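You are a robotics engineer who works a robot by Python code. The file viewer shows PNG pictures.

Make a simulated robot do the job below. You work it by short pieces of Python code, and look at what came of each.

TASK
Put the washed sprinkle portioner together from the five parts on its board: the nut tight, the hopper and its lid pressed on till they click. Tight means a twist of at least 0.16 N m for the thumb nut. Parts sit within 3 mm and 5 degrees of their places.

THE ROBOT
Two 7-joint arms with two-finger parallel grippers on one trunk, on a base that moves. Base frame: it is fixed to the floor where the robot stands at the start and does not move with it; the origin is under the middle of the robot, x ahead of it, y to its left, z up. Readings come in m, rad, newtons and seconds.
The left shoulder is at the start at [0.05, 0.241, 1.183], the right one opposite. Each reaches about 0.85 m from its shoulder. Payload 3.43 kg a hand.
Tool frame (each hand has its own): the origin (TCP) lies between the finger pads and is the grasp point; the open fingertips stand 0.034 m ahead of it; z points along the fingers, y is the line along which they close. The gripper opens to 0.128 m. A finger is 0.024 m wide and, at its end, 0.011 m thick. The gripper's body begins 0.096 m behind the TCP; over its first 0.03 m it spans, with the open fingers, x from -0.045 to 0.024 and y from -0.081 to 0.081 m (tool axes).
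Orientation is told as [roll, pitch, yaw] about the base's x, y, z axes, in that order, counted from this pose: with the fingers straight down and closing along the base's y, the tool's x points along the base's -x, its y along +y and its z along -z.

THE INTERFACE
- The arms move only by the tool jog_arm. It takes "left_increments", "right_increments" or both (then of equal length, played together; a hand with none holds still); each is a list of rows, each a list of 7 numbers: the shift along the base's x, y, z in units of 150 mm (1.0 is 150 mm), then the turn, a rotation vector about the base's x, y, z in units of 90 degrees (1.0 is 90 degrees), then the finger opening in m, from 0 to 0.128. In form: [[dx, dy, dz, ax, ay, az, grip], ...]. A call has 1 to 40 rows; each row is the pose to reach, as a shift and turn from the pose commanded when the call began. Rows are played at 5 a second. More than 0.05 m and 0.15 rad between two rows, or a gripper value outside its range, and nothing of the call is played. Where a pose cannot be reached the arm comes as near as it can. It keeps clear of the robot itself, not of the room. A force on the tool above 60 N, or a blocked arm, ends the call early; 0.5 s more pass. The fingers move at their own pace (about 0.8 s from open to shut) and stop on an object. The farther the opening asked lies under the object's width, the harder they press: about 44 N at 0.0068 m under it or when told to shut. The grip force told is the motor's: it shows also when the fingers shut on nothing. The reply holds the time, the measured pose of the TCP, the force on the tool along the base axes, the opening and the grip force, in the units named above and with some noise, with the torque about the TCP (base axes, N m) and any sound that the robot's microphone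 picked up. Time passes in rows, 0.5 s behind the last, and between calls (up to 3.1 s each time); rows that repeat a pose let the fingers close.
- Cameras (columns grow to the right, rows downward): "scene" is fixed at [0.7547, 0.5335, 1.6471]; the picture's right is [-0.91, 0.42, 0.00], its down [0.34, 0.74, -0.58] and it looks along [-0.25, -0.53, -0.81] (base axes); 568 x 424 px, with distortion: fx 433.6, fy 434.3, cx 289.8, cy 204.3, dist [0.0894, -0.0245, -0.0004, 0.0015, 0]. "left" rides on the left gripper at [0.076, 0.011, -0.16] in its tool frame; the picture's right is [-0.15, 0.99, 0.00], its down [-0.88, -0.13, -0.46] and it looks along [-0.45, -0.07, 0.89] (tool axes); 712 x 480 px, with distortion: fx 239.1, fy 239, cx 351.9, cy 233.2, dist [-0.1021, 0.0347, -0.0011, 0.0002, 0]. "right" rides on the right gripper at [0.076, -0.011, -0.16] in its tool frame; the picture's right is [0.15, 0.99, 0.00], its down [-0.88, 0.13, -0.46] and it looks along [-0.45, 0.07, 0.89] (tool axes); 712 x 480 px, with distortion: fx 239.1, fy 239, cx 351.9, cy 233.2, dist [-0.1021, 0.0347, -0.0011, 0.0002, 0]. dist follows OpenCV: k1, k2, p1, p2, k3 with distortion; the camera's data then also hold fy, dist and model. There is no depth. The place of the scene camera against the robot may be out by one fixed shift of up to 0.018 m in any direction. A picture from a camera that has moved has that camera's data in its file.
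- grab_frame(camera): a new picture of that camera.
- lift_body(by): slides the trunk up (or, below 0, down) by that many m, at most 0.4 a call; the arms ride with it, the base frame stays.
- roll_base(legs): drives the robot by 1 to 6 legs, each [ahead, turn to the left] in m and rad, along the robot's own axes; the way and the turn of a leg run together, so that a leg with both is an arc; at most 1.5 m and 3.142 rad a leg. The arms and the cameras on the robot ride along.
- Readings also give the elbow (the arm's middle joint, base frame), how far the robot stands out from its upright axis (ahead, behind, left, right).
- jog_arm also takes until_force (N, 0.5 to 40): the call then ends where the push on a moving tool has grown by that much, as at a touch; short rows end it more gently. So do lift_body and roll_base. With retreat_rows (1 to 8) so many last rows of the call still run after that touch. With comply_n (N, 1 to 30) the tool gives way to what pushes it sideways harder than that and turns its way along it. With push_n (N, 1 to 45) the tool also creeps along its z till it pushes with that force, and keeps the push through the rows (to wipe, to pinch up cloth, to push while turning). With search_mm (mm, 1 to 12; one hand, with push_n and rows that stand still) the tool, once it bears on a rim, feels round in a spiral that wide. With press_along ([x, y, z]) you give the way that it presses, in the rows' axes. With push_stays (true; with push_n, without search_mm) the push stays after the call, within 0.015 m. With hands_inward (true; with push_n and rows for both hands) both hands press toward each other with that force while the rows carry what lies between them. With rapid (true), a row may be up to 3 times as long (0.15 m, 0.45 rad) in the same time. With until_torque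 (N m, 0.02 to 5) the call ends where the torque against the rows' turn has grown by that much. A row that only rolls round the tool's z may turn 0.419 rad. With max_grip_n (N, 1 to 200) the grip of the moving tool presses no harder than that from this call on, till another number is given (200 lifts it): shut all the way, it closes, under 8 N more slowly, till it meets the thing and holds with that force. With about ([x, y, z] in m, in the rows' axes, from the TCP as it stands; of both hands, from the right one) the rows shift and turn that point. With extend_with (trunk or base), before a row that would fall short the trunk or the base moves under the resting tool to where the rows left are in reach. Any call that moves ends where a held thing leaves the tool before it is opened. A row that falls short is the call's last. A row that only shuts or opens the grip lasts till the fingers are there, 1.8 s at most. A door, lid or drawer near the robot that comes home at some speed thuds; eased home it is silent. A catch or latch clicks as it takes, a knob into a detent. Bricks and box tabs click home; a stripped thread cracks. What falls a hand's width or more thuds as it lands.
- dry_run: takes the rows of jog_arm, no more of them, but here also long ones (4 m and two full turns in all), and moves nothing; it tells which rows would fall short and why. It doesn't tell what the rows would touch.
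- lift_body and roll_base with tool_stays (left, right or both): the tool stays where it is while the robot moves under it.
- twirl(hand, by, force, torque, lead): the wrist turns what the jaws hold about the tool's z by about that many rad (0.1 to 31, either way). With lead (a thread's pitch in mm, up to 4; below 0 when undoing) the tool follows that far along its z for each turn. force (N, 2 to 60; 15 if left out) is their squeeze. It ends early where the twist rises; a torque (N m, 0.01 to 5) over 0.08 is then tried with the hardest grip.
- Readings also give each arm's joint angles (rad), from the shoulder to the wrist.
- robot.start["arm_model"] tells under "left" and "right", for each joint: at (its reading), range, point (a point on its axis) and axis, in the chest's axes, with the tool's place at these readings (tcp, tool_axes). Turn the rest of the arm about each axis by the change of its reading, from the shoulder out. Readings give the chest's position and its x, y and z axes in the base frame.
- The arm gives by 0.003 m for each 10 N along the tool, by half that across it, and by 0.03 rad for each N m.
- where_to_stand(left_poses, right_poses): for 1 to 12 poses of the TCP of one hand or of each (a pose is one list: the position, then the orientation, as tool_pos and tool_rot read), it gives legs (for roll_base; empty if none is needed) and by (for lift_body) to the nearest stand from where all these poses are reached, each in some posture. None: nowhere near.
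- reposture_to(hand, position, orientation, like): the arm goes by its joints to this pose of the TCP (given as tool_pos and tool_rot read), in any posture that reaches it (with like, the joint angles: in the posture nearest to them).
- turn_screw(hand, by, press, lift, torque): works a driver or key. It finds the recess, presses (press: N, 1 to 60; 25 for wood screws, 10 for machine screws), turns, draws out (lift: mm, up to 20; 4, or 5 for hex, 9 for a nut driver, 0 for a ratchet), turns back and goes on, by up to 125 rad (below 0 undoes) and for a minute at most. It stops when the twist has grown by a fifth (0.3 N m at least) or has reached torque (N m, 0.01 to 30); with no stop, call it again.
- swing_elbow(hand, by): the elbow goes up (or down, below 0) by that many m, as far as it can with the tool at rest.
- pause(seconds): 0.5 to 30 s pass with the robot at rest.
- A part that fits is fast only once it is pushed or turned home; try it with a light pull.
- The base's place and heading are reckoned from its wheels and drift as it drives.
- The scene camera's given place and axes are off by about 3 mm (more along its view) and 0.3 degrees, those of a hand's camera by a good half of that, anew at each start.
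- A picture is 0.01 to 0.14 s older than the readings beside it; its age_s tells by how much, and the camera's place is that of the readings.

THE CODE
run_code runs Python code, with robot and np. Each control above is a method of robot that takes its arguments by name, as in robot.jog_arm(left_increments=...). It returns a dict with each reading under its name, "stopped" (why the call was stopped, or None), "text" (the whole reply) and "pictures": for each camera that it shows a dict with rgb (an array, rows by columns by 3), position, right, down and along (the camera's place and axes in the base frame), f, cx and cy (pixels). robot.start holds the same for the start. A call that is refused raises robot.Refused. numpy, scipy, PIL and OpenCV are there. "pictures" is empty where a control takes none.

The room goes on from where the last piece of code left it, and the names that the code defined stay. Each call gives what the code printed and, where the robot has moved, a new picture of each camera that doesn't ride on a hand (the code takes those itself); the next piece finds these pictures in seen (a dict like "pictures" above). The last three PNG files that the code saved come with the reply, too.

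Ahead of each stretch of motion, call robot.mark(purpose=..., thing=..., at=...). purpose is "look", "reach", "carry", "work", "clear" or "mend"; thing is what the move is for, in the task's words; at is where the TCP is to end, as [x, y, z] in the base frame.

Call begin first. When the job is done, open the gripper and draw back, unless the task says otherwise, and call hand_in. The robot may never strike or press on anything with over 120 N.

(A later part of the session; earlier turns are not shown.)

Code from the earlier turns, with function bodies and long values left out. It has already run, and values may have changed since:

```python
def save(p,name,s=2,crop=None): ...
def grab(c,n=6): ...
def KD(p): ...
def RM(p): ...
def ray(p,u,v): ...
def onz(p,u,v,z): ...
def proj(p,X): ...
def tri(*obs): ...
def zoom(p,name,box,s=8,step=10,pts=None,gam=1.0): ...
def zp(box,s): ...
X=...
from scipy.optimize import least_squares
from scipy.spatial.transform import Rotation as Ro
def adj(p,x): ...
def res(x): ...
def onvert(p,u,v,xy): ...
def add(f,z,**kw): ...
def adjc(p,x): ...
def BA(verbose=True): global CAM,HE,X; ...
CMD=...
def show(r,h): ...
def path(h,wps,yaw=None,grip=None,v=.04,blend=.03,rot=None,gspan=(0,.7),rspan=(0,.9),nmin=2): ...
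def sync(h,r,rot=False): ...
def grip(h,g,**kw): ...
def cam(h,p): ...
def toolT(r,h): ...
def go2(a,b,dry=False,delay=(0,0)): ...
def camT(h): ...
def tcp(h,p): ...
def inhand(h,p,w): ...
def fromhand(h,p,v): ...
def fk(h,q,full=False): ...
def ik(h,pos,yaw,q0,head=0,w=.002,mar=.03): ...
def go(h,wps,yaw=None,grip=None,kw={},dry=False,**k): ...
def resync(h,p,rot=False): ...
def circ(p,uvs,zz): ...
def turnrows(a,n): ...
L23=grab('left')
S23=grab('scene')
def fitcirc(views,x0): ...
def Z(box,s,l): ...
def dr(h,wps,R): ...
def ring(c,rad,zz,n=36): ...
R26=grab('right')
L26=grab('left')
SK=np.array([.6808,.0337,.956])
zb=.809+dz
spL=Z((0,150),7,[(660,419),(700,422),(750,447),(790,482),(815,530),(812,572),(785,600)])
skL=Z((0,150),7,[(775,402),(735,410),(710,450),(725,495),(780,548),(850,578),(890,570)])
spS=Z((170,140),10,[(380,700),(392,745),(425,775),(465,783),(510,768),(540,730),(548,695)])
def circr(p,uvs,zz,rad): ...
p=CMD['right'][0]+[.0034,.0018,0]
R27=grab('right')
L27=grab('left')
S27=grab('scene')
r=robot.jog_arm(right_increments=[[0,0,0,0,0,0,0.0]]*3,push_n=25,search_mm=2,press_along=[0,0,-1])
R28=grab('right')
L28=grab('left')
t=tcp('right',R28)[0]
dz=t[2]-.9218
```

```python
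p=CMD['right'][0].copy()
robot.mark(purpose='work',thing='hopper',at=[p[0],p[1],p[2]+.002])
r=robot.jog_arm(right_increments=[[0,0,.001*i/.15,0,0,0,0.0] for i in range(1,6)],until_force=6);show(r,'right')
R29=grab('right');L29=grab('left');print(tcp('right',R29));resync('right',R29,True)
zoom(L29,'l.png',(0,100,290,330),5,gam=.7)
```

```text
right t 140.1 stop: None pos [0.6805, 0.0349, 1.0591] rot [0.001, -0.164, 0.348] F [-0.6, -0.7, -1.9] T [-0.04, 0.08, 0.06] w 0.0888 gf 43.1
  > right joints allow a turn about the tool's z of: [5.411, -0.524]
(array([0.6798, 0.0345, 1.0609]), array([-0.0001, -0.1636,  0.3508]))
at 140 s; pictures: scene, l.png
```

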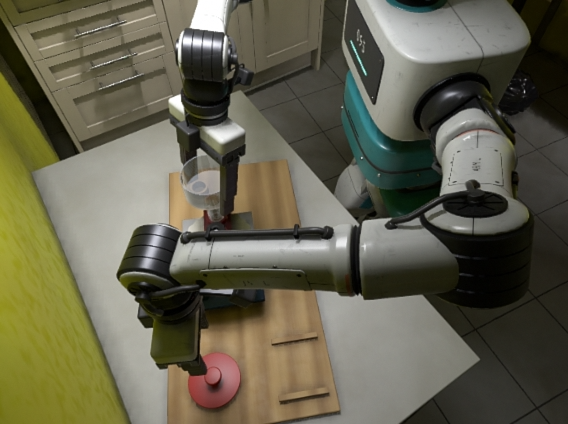

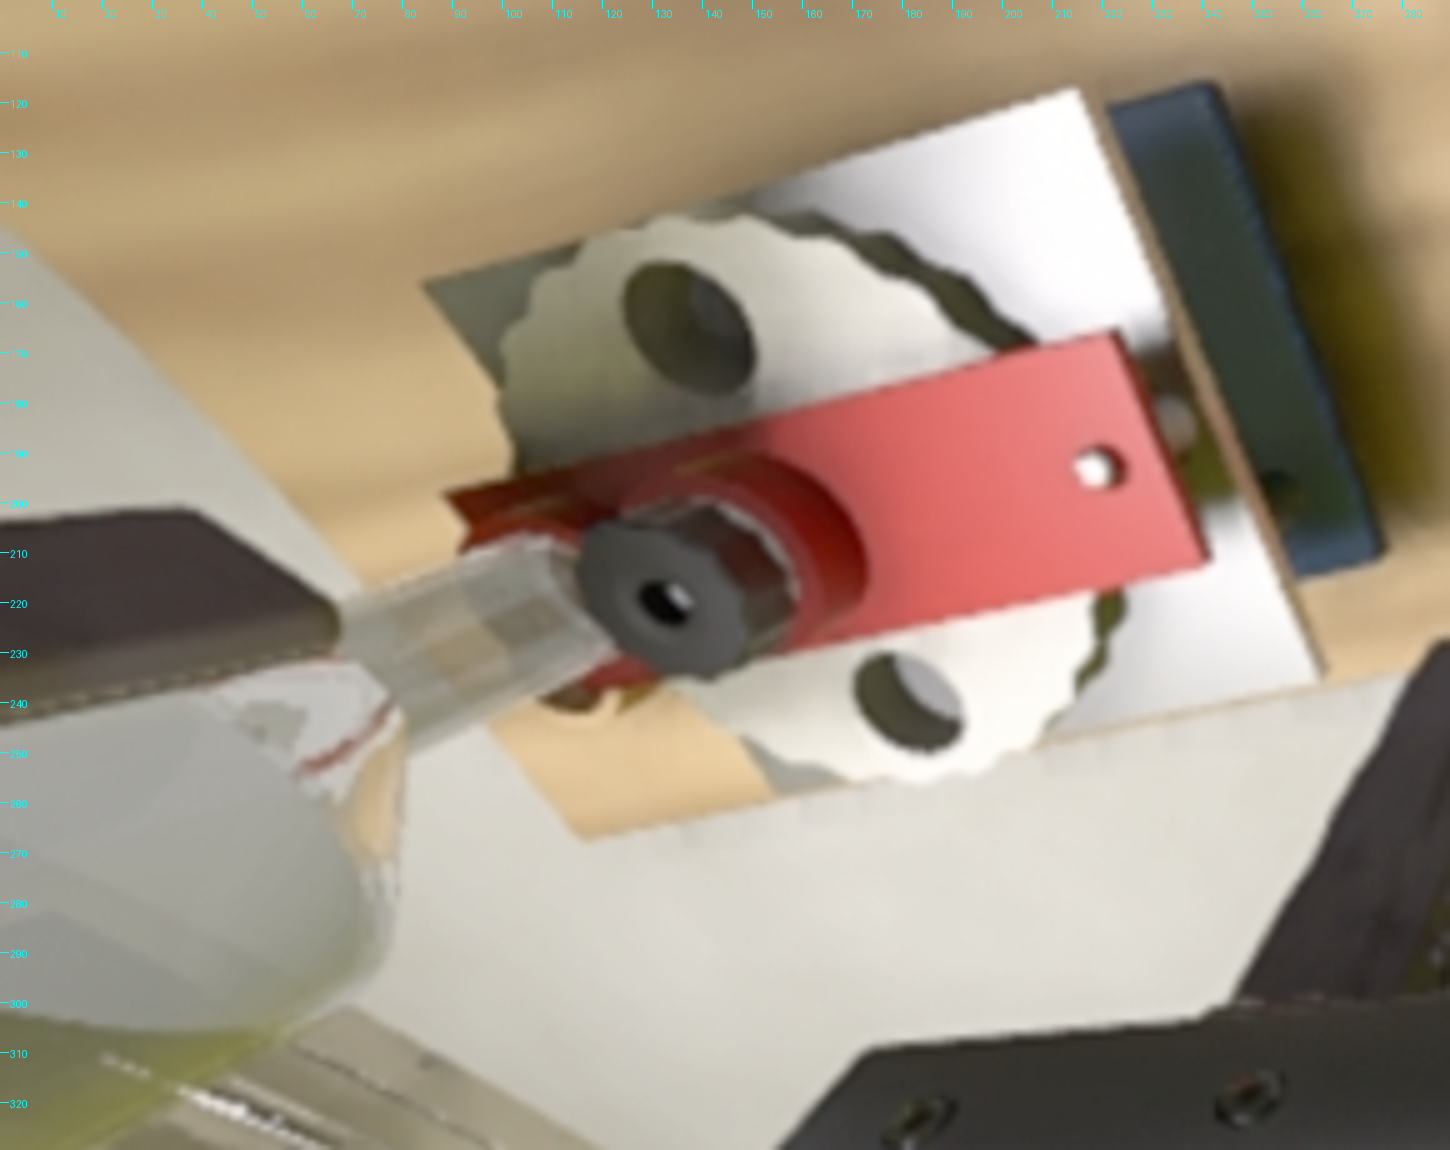

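```python
box=(70,150,260,260)
for n,p in(('a',L26),('b',L28),('c',L29)): zoom(p,n+'.png',box,8,gam=.6)
print(L26['position'],L28['position'],L29['position'])
print(proj(L29,[[.652,.02,.9445],[.652,.02,.9475],[.697,.178,.9445],[.697,.178,.9475]]))
```

```text
[0.7177 0.3092 1.1807] [0.716  0.3109 1.1801] [0.7169 0.3104 1.1782]
[[ 93.0307 202.2704]
 [ 90.2177 203.1735]
 [224.5197 166.9318]
 [223.0748 167.5685]]
at 140 s; pictures: a.png, b.png, c.png
```

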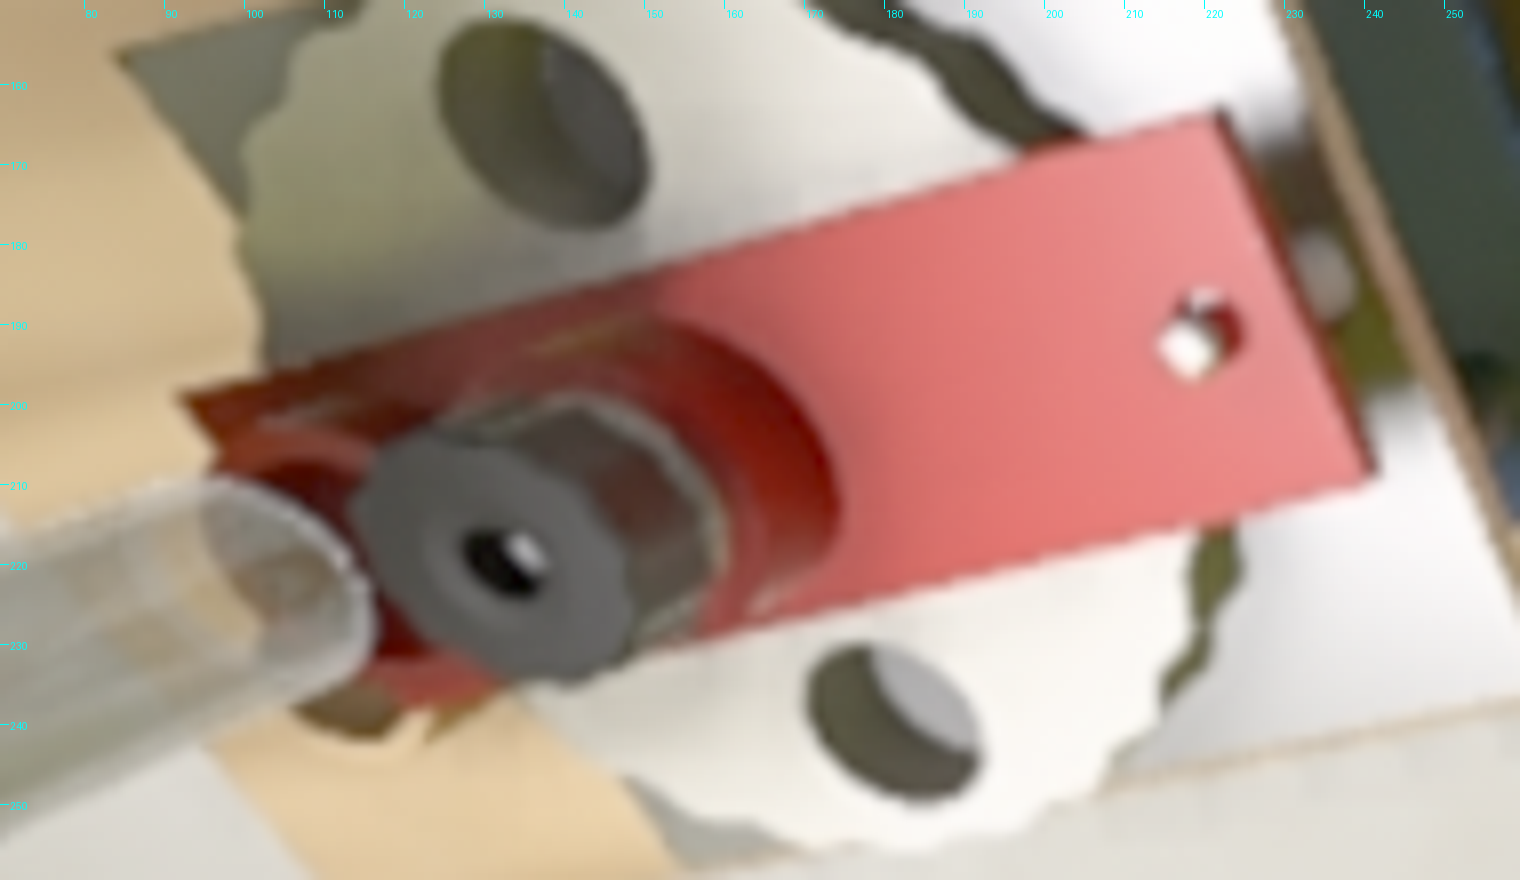

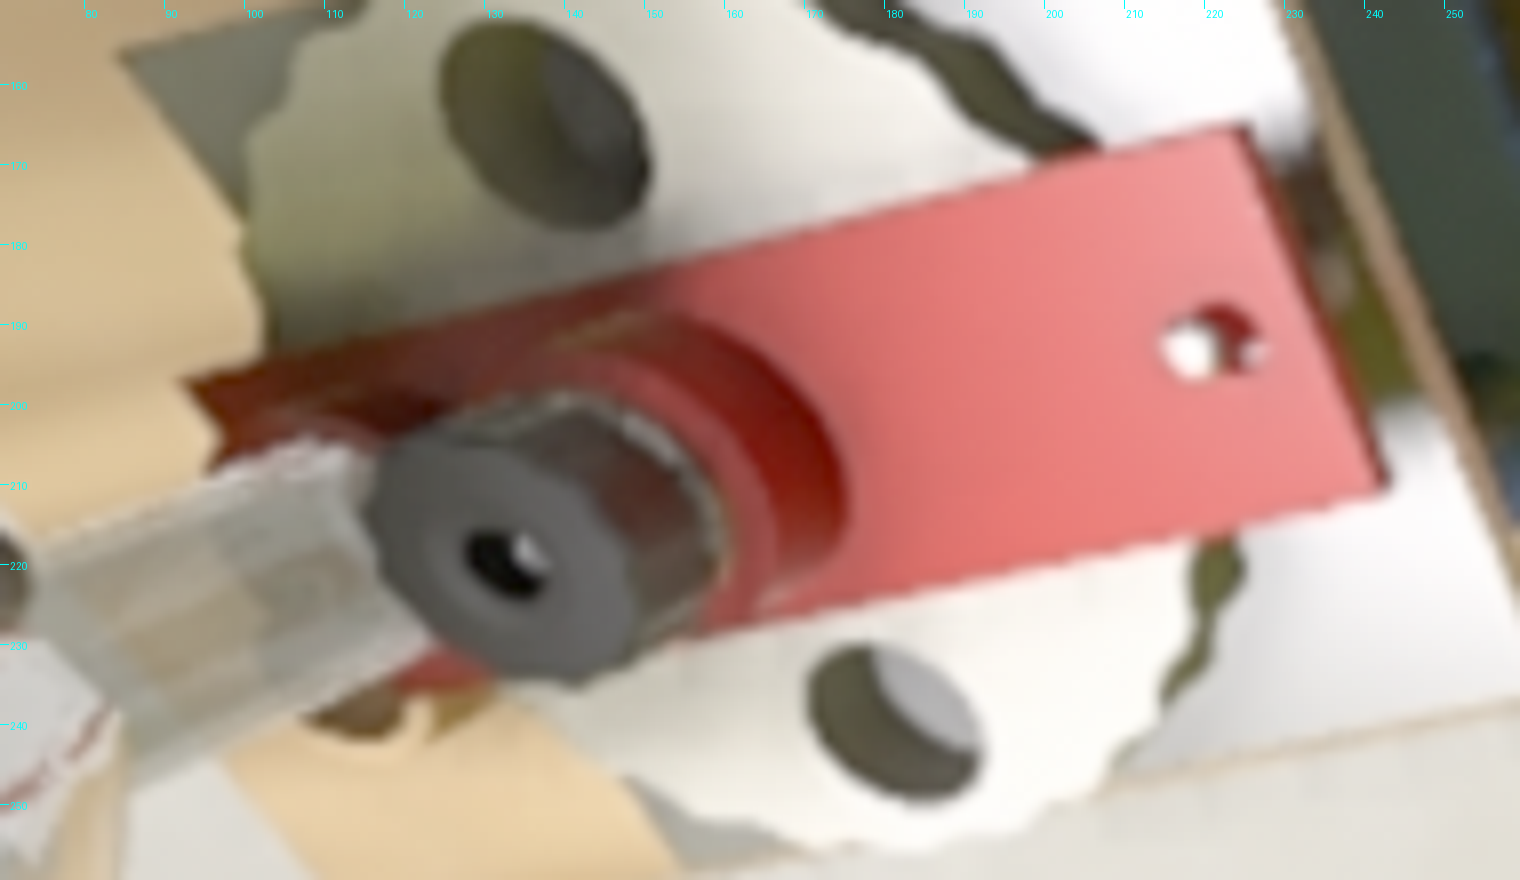

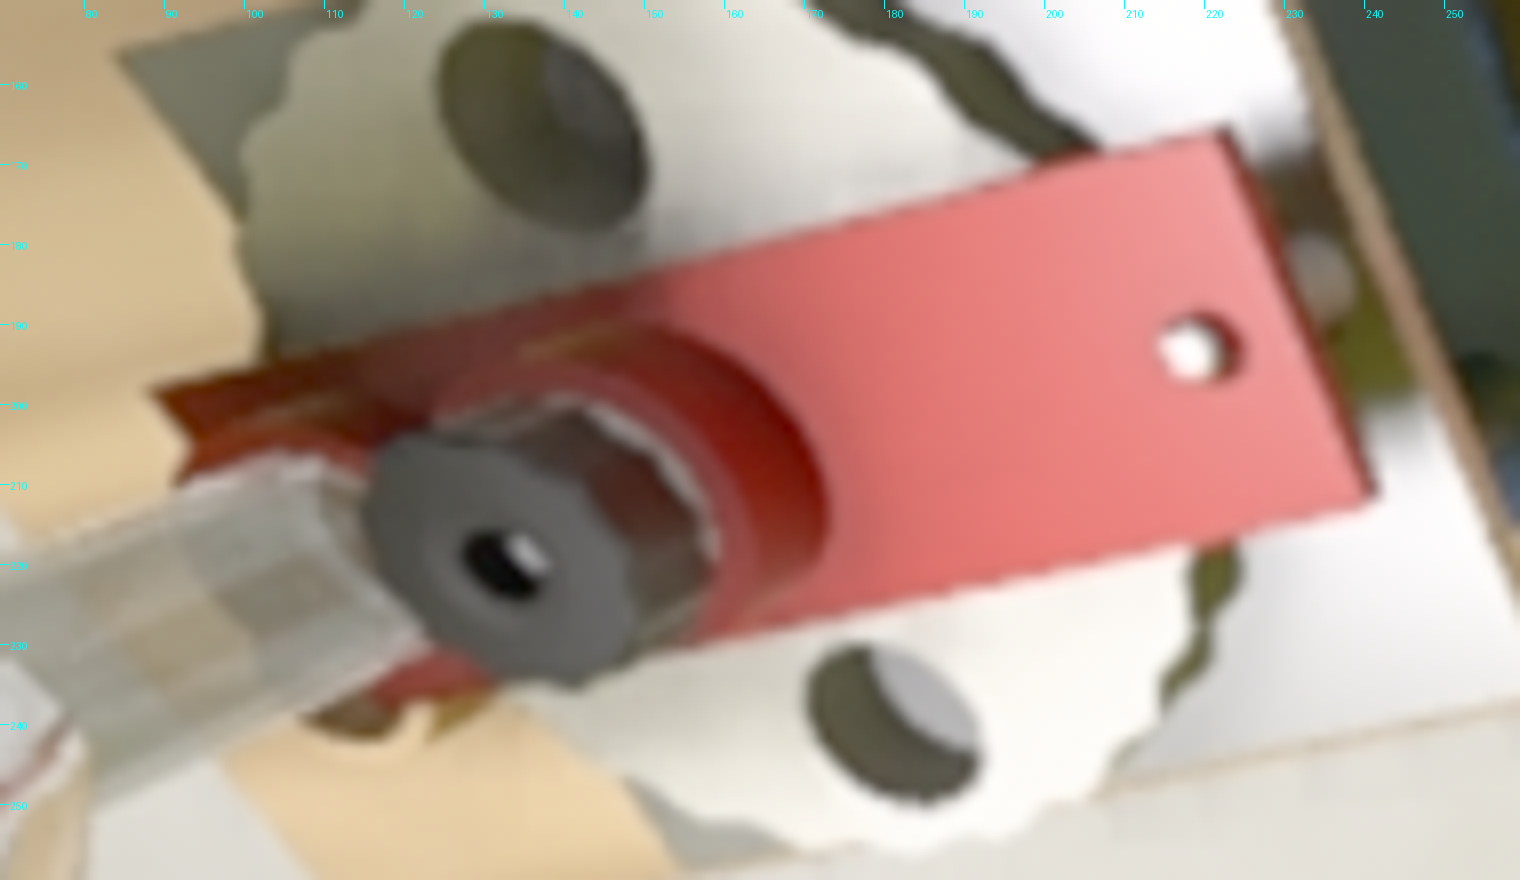

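```python
p=CMD['right'][0].copy()
robot.mark(purpose='work',thing='hopper',at=[.681,.0345,1.057])
r=go('right',[[p[0]+.001,p[1],p[2]-.009]],v=.004,kw=dict(until_force=8))
R30=grab('right');L30=grab('left');print(tcp('right',R30));resync('right',R30,True)
zoom(L30,'a.png',box,8,gam=.6)
```

```text
right t 141.6 stop: stopped in row 4 (right hand): the force on the tool changed by as much as was asked; the commanded pose now lies on the row's line, as far along as the tool got pos [0.6799, 0.0357, 1.0565] rot [0.001, -0.166, 0.348] F [-0.4, -0.6, 0.6] T [0.02, 0.01, 0.06] w 0.0888 gf 44.0
  > right joints allow a turn about the tool's z of: [5.411, -0.524]
  > stopped in row 4 (right hand): the force on the tool changed by as much as was asked; the commanded pose now lies on the row's line, as far along as the tool got
(array([0.6803, 0.035 , 1.0565]), array([ 0.003 , -0.1669,  0.3508]))
at 142 s; pictures: scene, a.png
```

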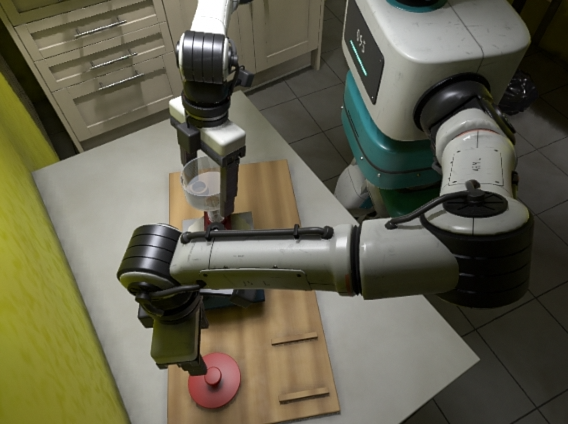

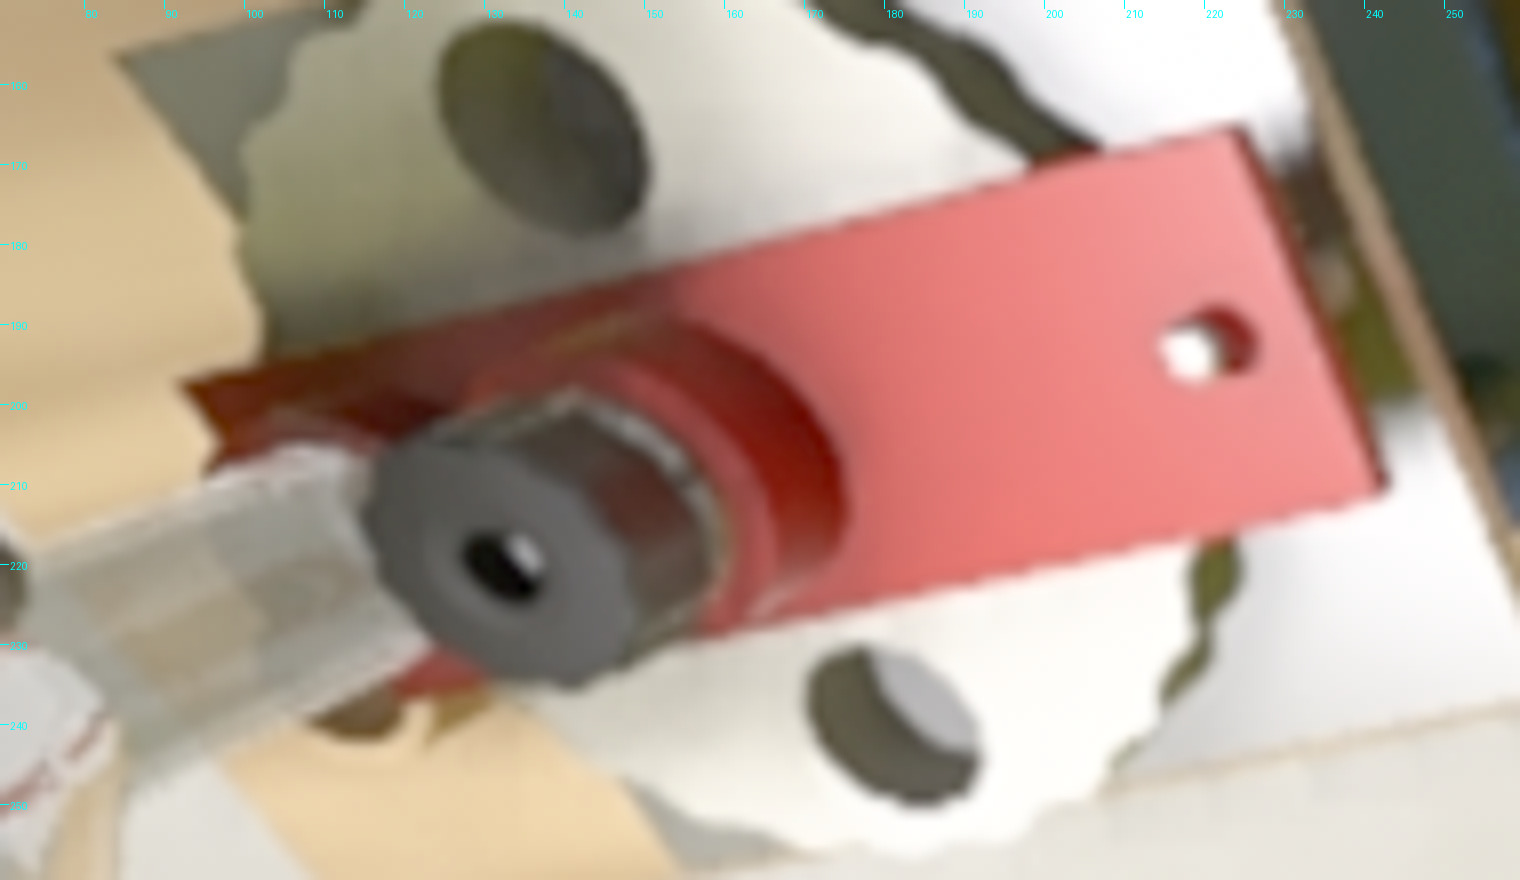

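```python
p=CMD['right'][0].copy()
robot.mark(purpose='clear',thing='hopper',at=[.64,-.19,1.135])
r=grip('right',.115)
r=go('right',[[p[0]-.008,p[1]-.003,1.14],[.64,-.19,1.135]],yaw=-.2,rspan=(.25,1),blend=.02)
R31=grab('right');L31=grab('left');S31=grab('scene');resync('left',L31,True)
RL=Ro.from_euler('xyz',[0,-.15,-1.0]);tz=RL.apply([0,0,-1])
print(X['knob'],X['lid'])
G=np.array([.7845,.276,.835])-.025*tz;print(G)
robot.mark(purpose='reach',thing='lid',at=[float(a) for a in G])
r=go('left',[G+[0,0,.045]],rot=RL,grip=.055)
L32=grab('left');print(tcp('left',L32))
zoom(L32,'l.png',(280,120,430,260),8,pts=proj(L32,np.r_[ring(X['knob'],.015,X['knob'][2],12),ring(X['knob'],.047,.819,24)]))
save(R31,'r.png',2);zoom(S31,'s.png',(170,140,270,240),10)
```

```text
right t 142.2 stop: None pos [0.6826, 0.0342, 1.0563] rot [0.003, -0.166, 0.348] F [0.1, 0.2, -1.3] T [0.0, -0.01, 0.01] w 0.1149 gf 0.1
  > right joints allow a turn about the tool's z of: [5.411, -0.524]
right t 144.9 stop: None pos [0.6408, -0.1918, 1.1341] rot [0.0, 0.006, -0.201] F [-1.1, -0.5, 0.6] T [-0.05, -0.04, 0.0] w 0.1149 gf 0.1
  > right joints allow a turn about the tool's z of: [5.585, -0.873]
[0.7843 0.2748 0.8445] [0.7846 0.2761 0.8186]
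[0.7825 0.2791 0.8597]
left t 146.9 stop: None pos [0.7849, 0.2786, 0.9075] rot [0.003, -0.15, -0.995] F [-0.1, 0.1, -0.7] T [0.02, -0.01, -0.01] w 0.0559 gf 0.2
  > left joints allow a turn about the tool's z of: [2.618, -3.84]
(array([0.783 , 0.2789, 0.9067]), array([ 0.0024, -0.1501, -0.999 ]))
at 147 s; pictures: scene, l.png, r.png, s.png
```

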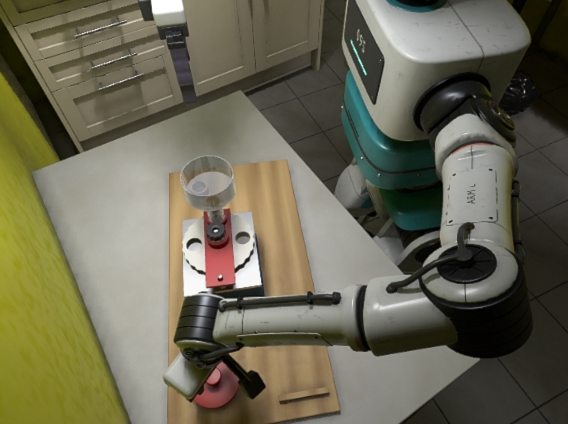

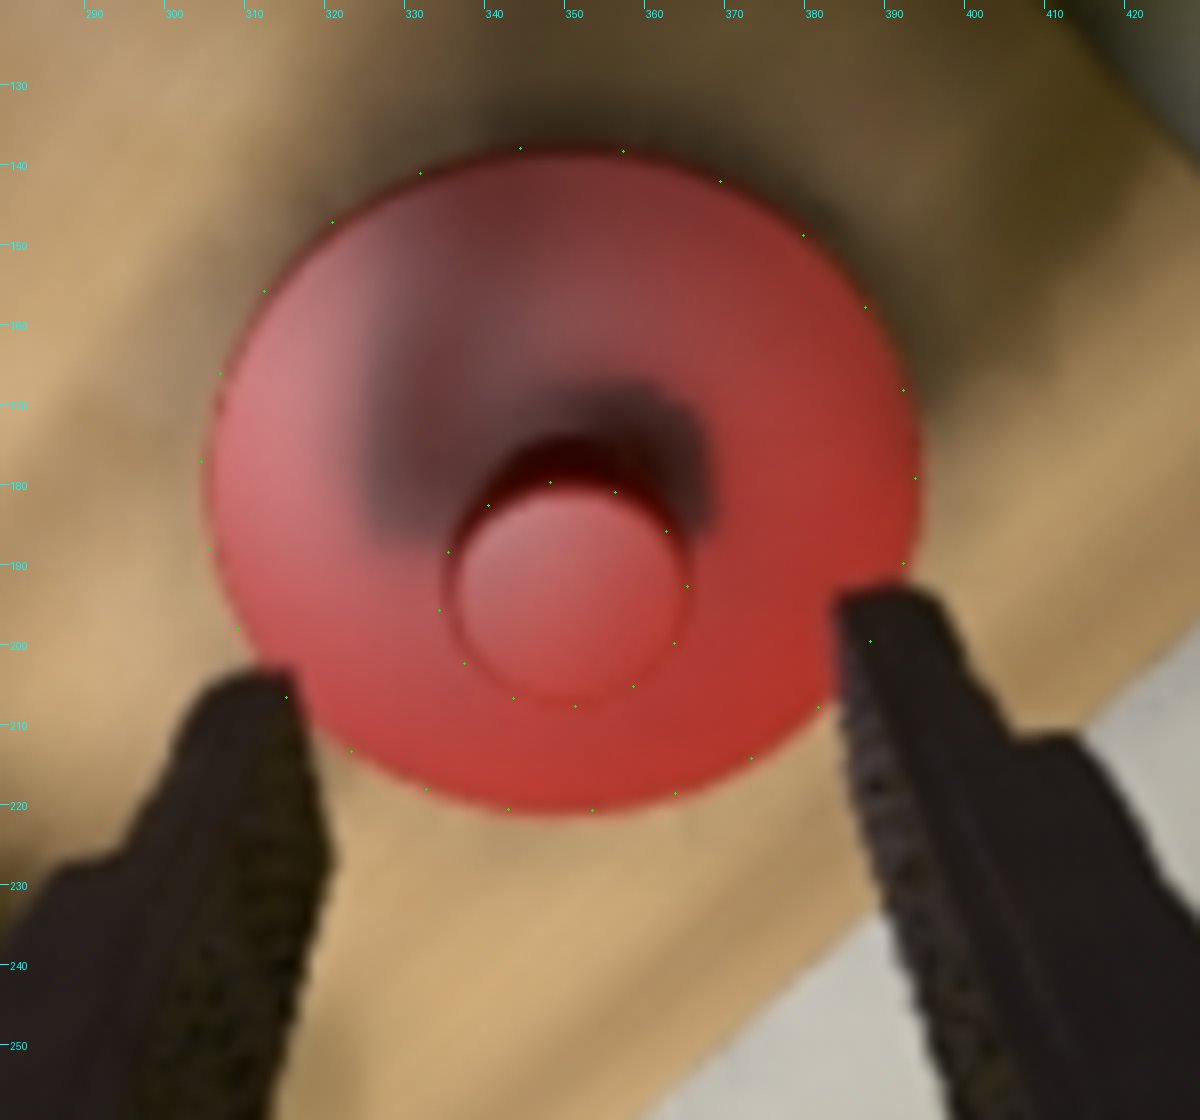

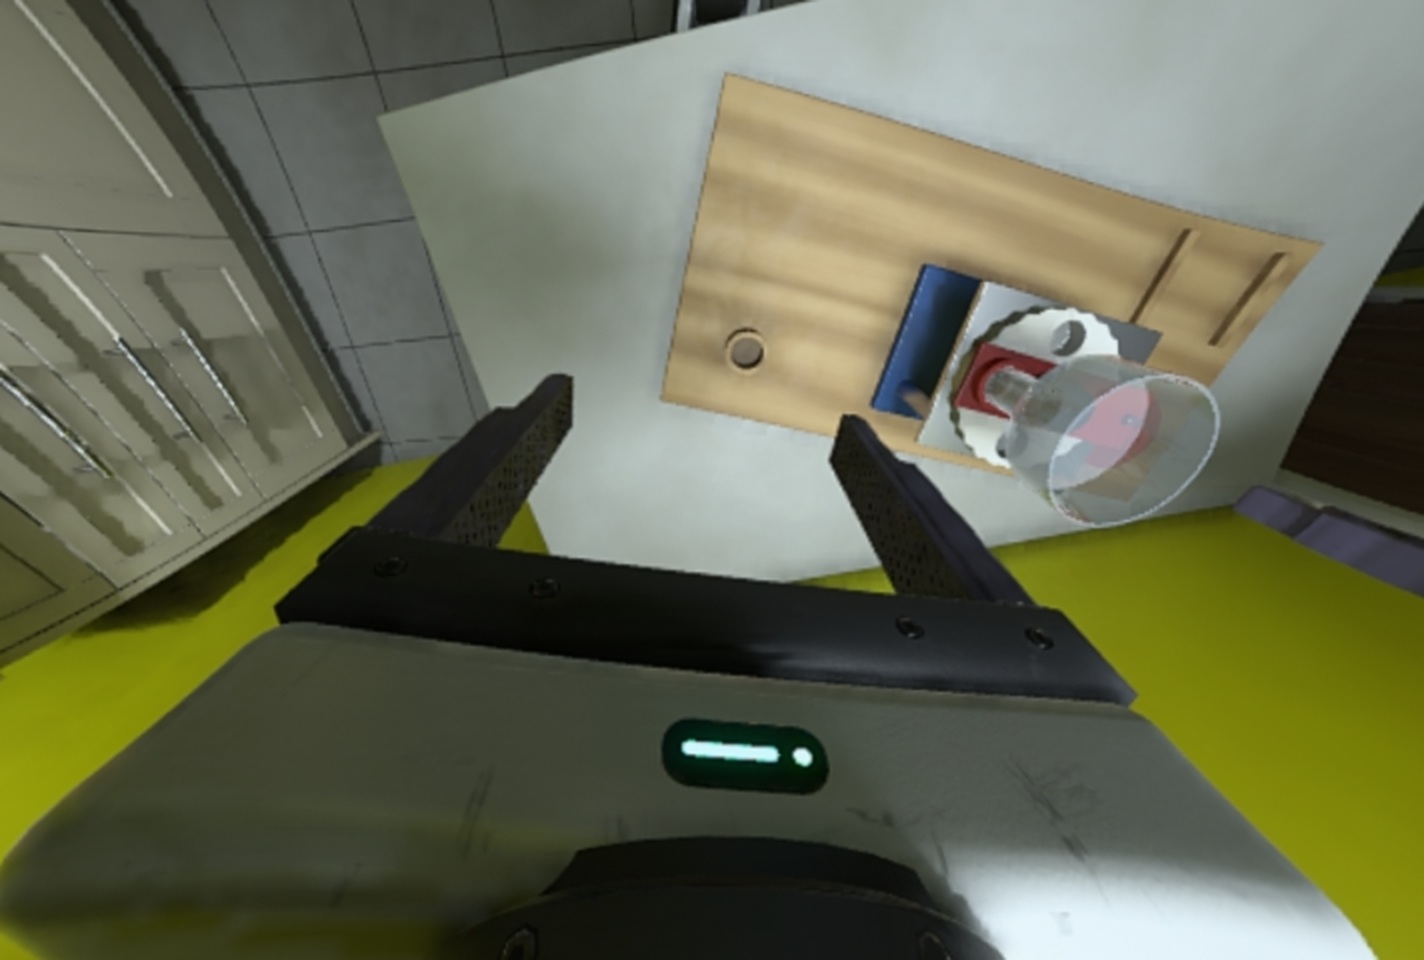

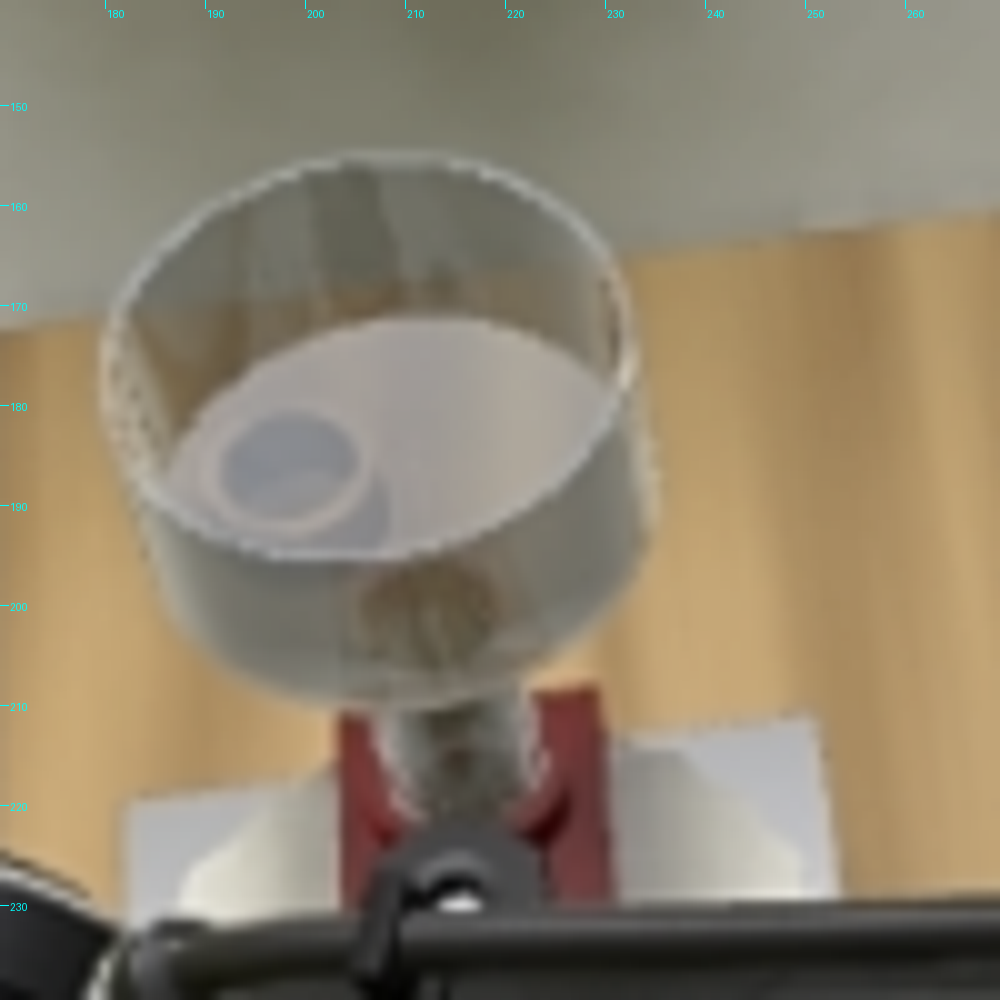

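```python
z=zp((280,120),8)
kc=onz(L32,*z(568,594),.8445)
lc=circ(L32,Z((280,120),8,[(565,145),(420,175),(265,292),(204,480),(240,630),(426,792),(565,820),(752,763),(922,480),(868,305),(722,178)]),.8186)
print(kc,lc)
d=(L32['position'][:2]-kc[:2]);d/=np.linalg.norm(d)
for rr in(.012,.015):print('knob base',onvert(L32,*z(565,435),kc[:2]+d*rr))
G=np.array([kc[0],kc[1],.8365])-.025*tz;print(G,G+.034*tz)
resync('left',L32)
robot.mark(purpose='reach',thing='lid',at=[float(a) for a in G])
r=go('left',[G],v=.02,grip=.047,kw=dict(until_force=5))
if not r['stopped']: r=grip('left',0.0)
L33=grab('left');print(tcp('left',L33))
zoom(L33,'l.png',(280,120,430,260),8,pts=proj(L33,np.r_[ring(kc,.015,X['knob'][2],12),ring(kc,.0475,.8186,24)]))
```

```text
[0.7846 0.2755 0.8445] (array([0.785 , 0.2745]), np.float64(0.04747881660848761))
knob base [0.7797 0.2865 0.8238]
knob base [0.7783 0.2892 0.8314]
[0.7826 0.2787 0.8612] [0.7853 0.2744 0.8276]
left t 149.1 stop: None pos [0.7824, 0.2799, 0.8613] rot [0.002, -0.15, -0.999] F [-0.3, 0.3, -0.4] T [0.0, 0.02, 0.0] w 0.0468 gf 0.1
  > left joints allow a turn about the tool's z of: [2.443, -3.491]
left t 150.2 stop: None pos [0.7824, 0.2798, 0.8615] rot [0.002, -0.15, -0.999] F [0.1, 0.5, -0.3] T [0.0, 0.01, 0.01] w 0.0282 gf 43.5
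  > left joints allow a turn about the tool's z of: [2.443, -3.491]
(array([0.7837, 0.2783, 0.8605]), array([ 0.0028, -0.1491, -0.9993]))
at 150 s; pictures: scene, l.png
```

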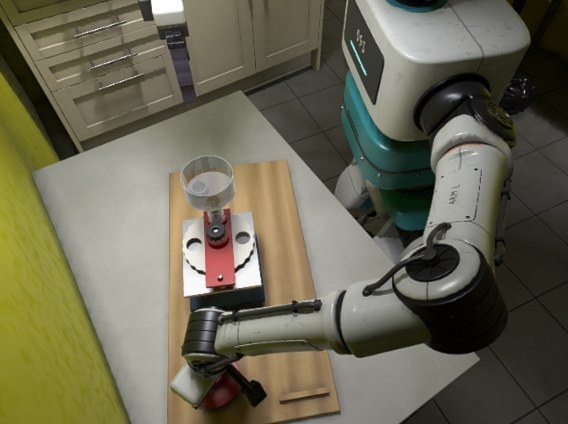

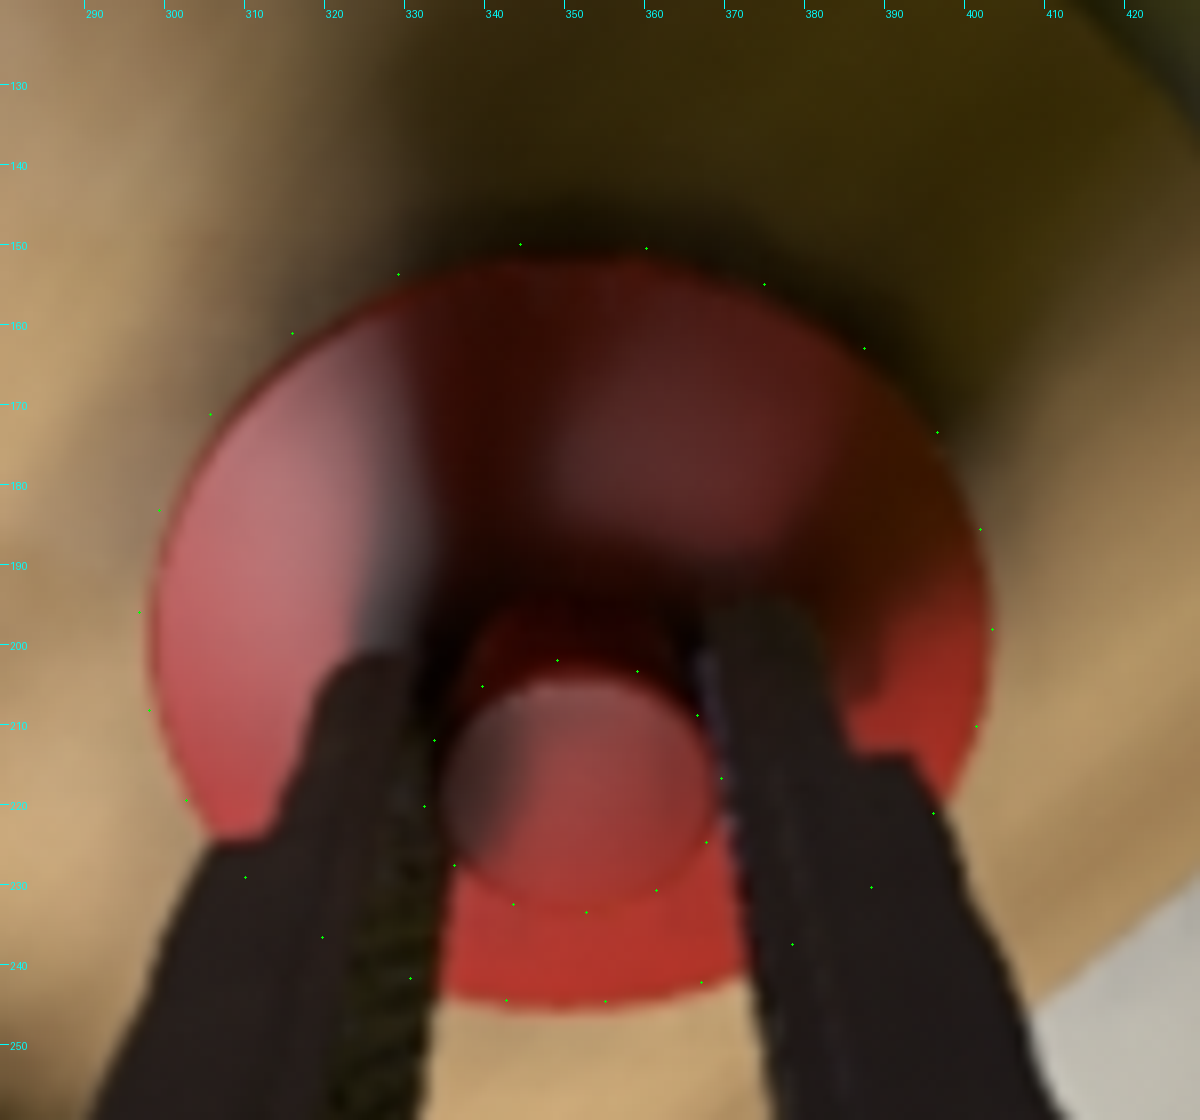

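```python
resync('left',L33);p=CMD['left'][0].copy()
R33=grab('right');S33=grab('scene')
robot.mark(purpose='carry',thing='lid',at=[.6784,.0382,1.123])
r=go('left',[[p[0],p[1],.97],[.74,.18,1.15],[.6784,.0382,1.15],[.6784,.0382,1.139]],blend=.05)
L34=grab('left');R34=grab('right');S34=grab('scene');print(tcp('left',L34))
zoom(R33,'r0.png',(470,150,670,310),7)
zoom(R34,'r.png',(470,150,670,310),7)
zoom(L34,'l.png',(280,110,430,260),8,gam=.7)
```

```text
left t 154.1 stop: None pos [0.6773, 0.0375, 1.1408] rot [0.002, -0.152, -0.999] F [0.2, 0.8, 0.7] T [-0.02, 0.0, 0.01] w 0.0282 gf 44.0
  > left joints allow a turn about the tool's z of: [3.316, -2.793]
(array([0.6775, 0.0379, 1.14  ]), array([ 0.0025, -0.1486, -0.9992]))
at 154 s; pictures: scene, r0.png, r.png, l.png
```

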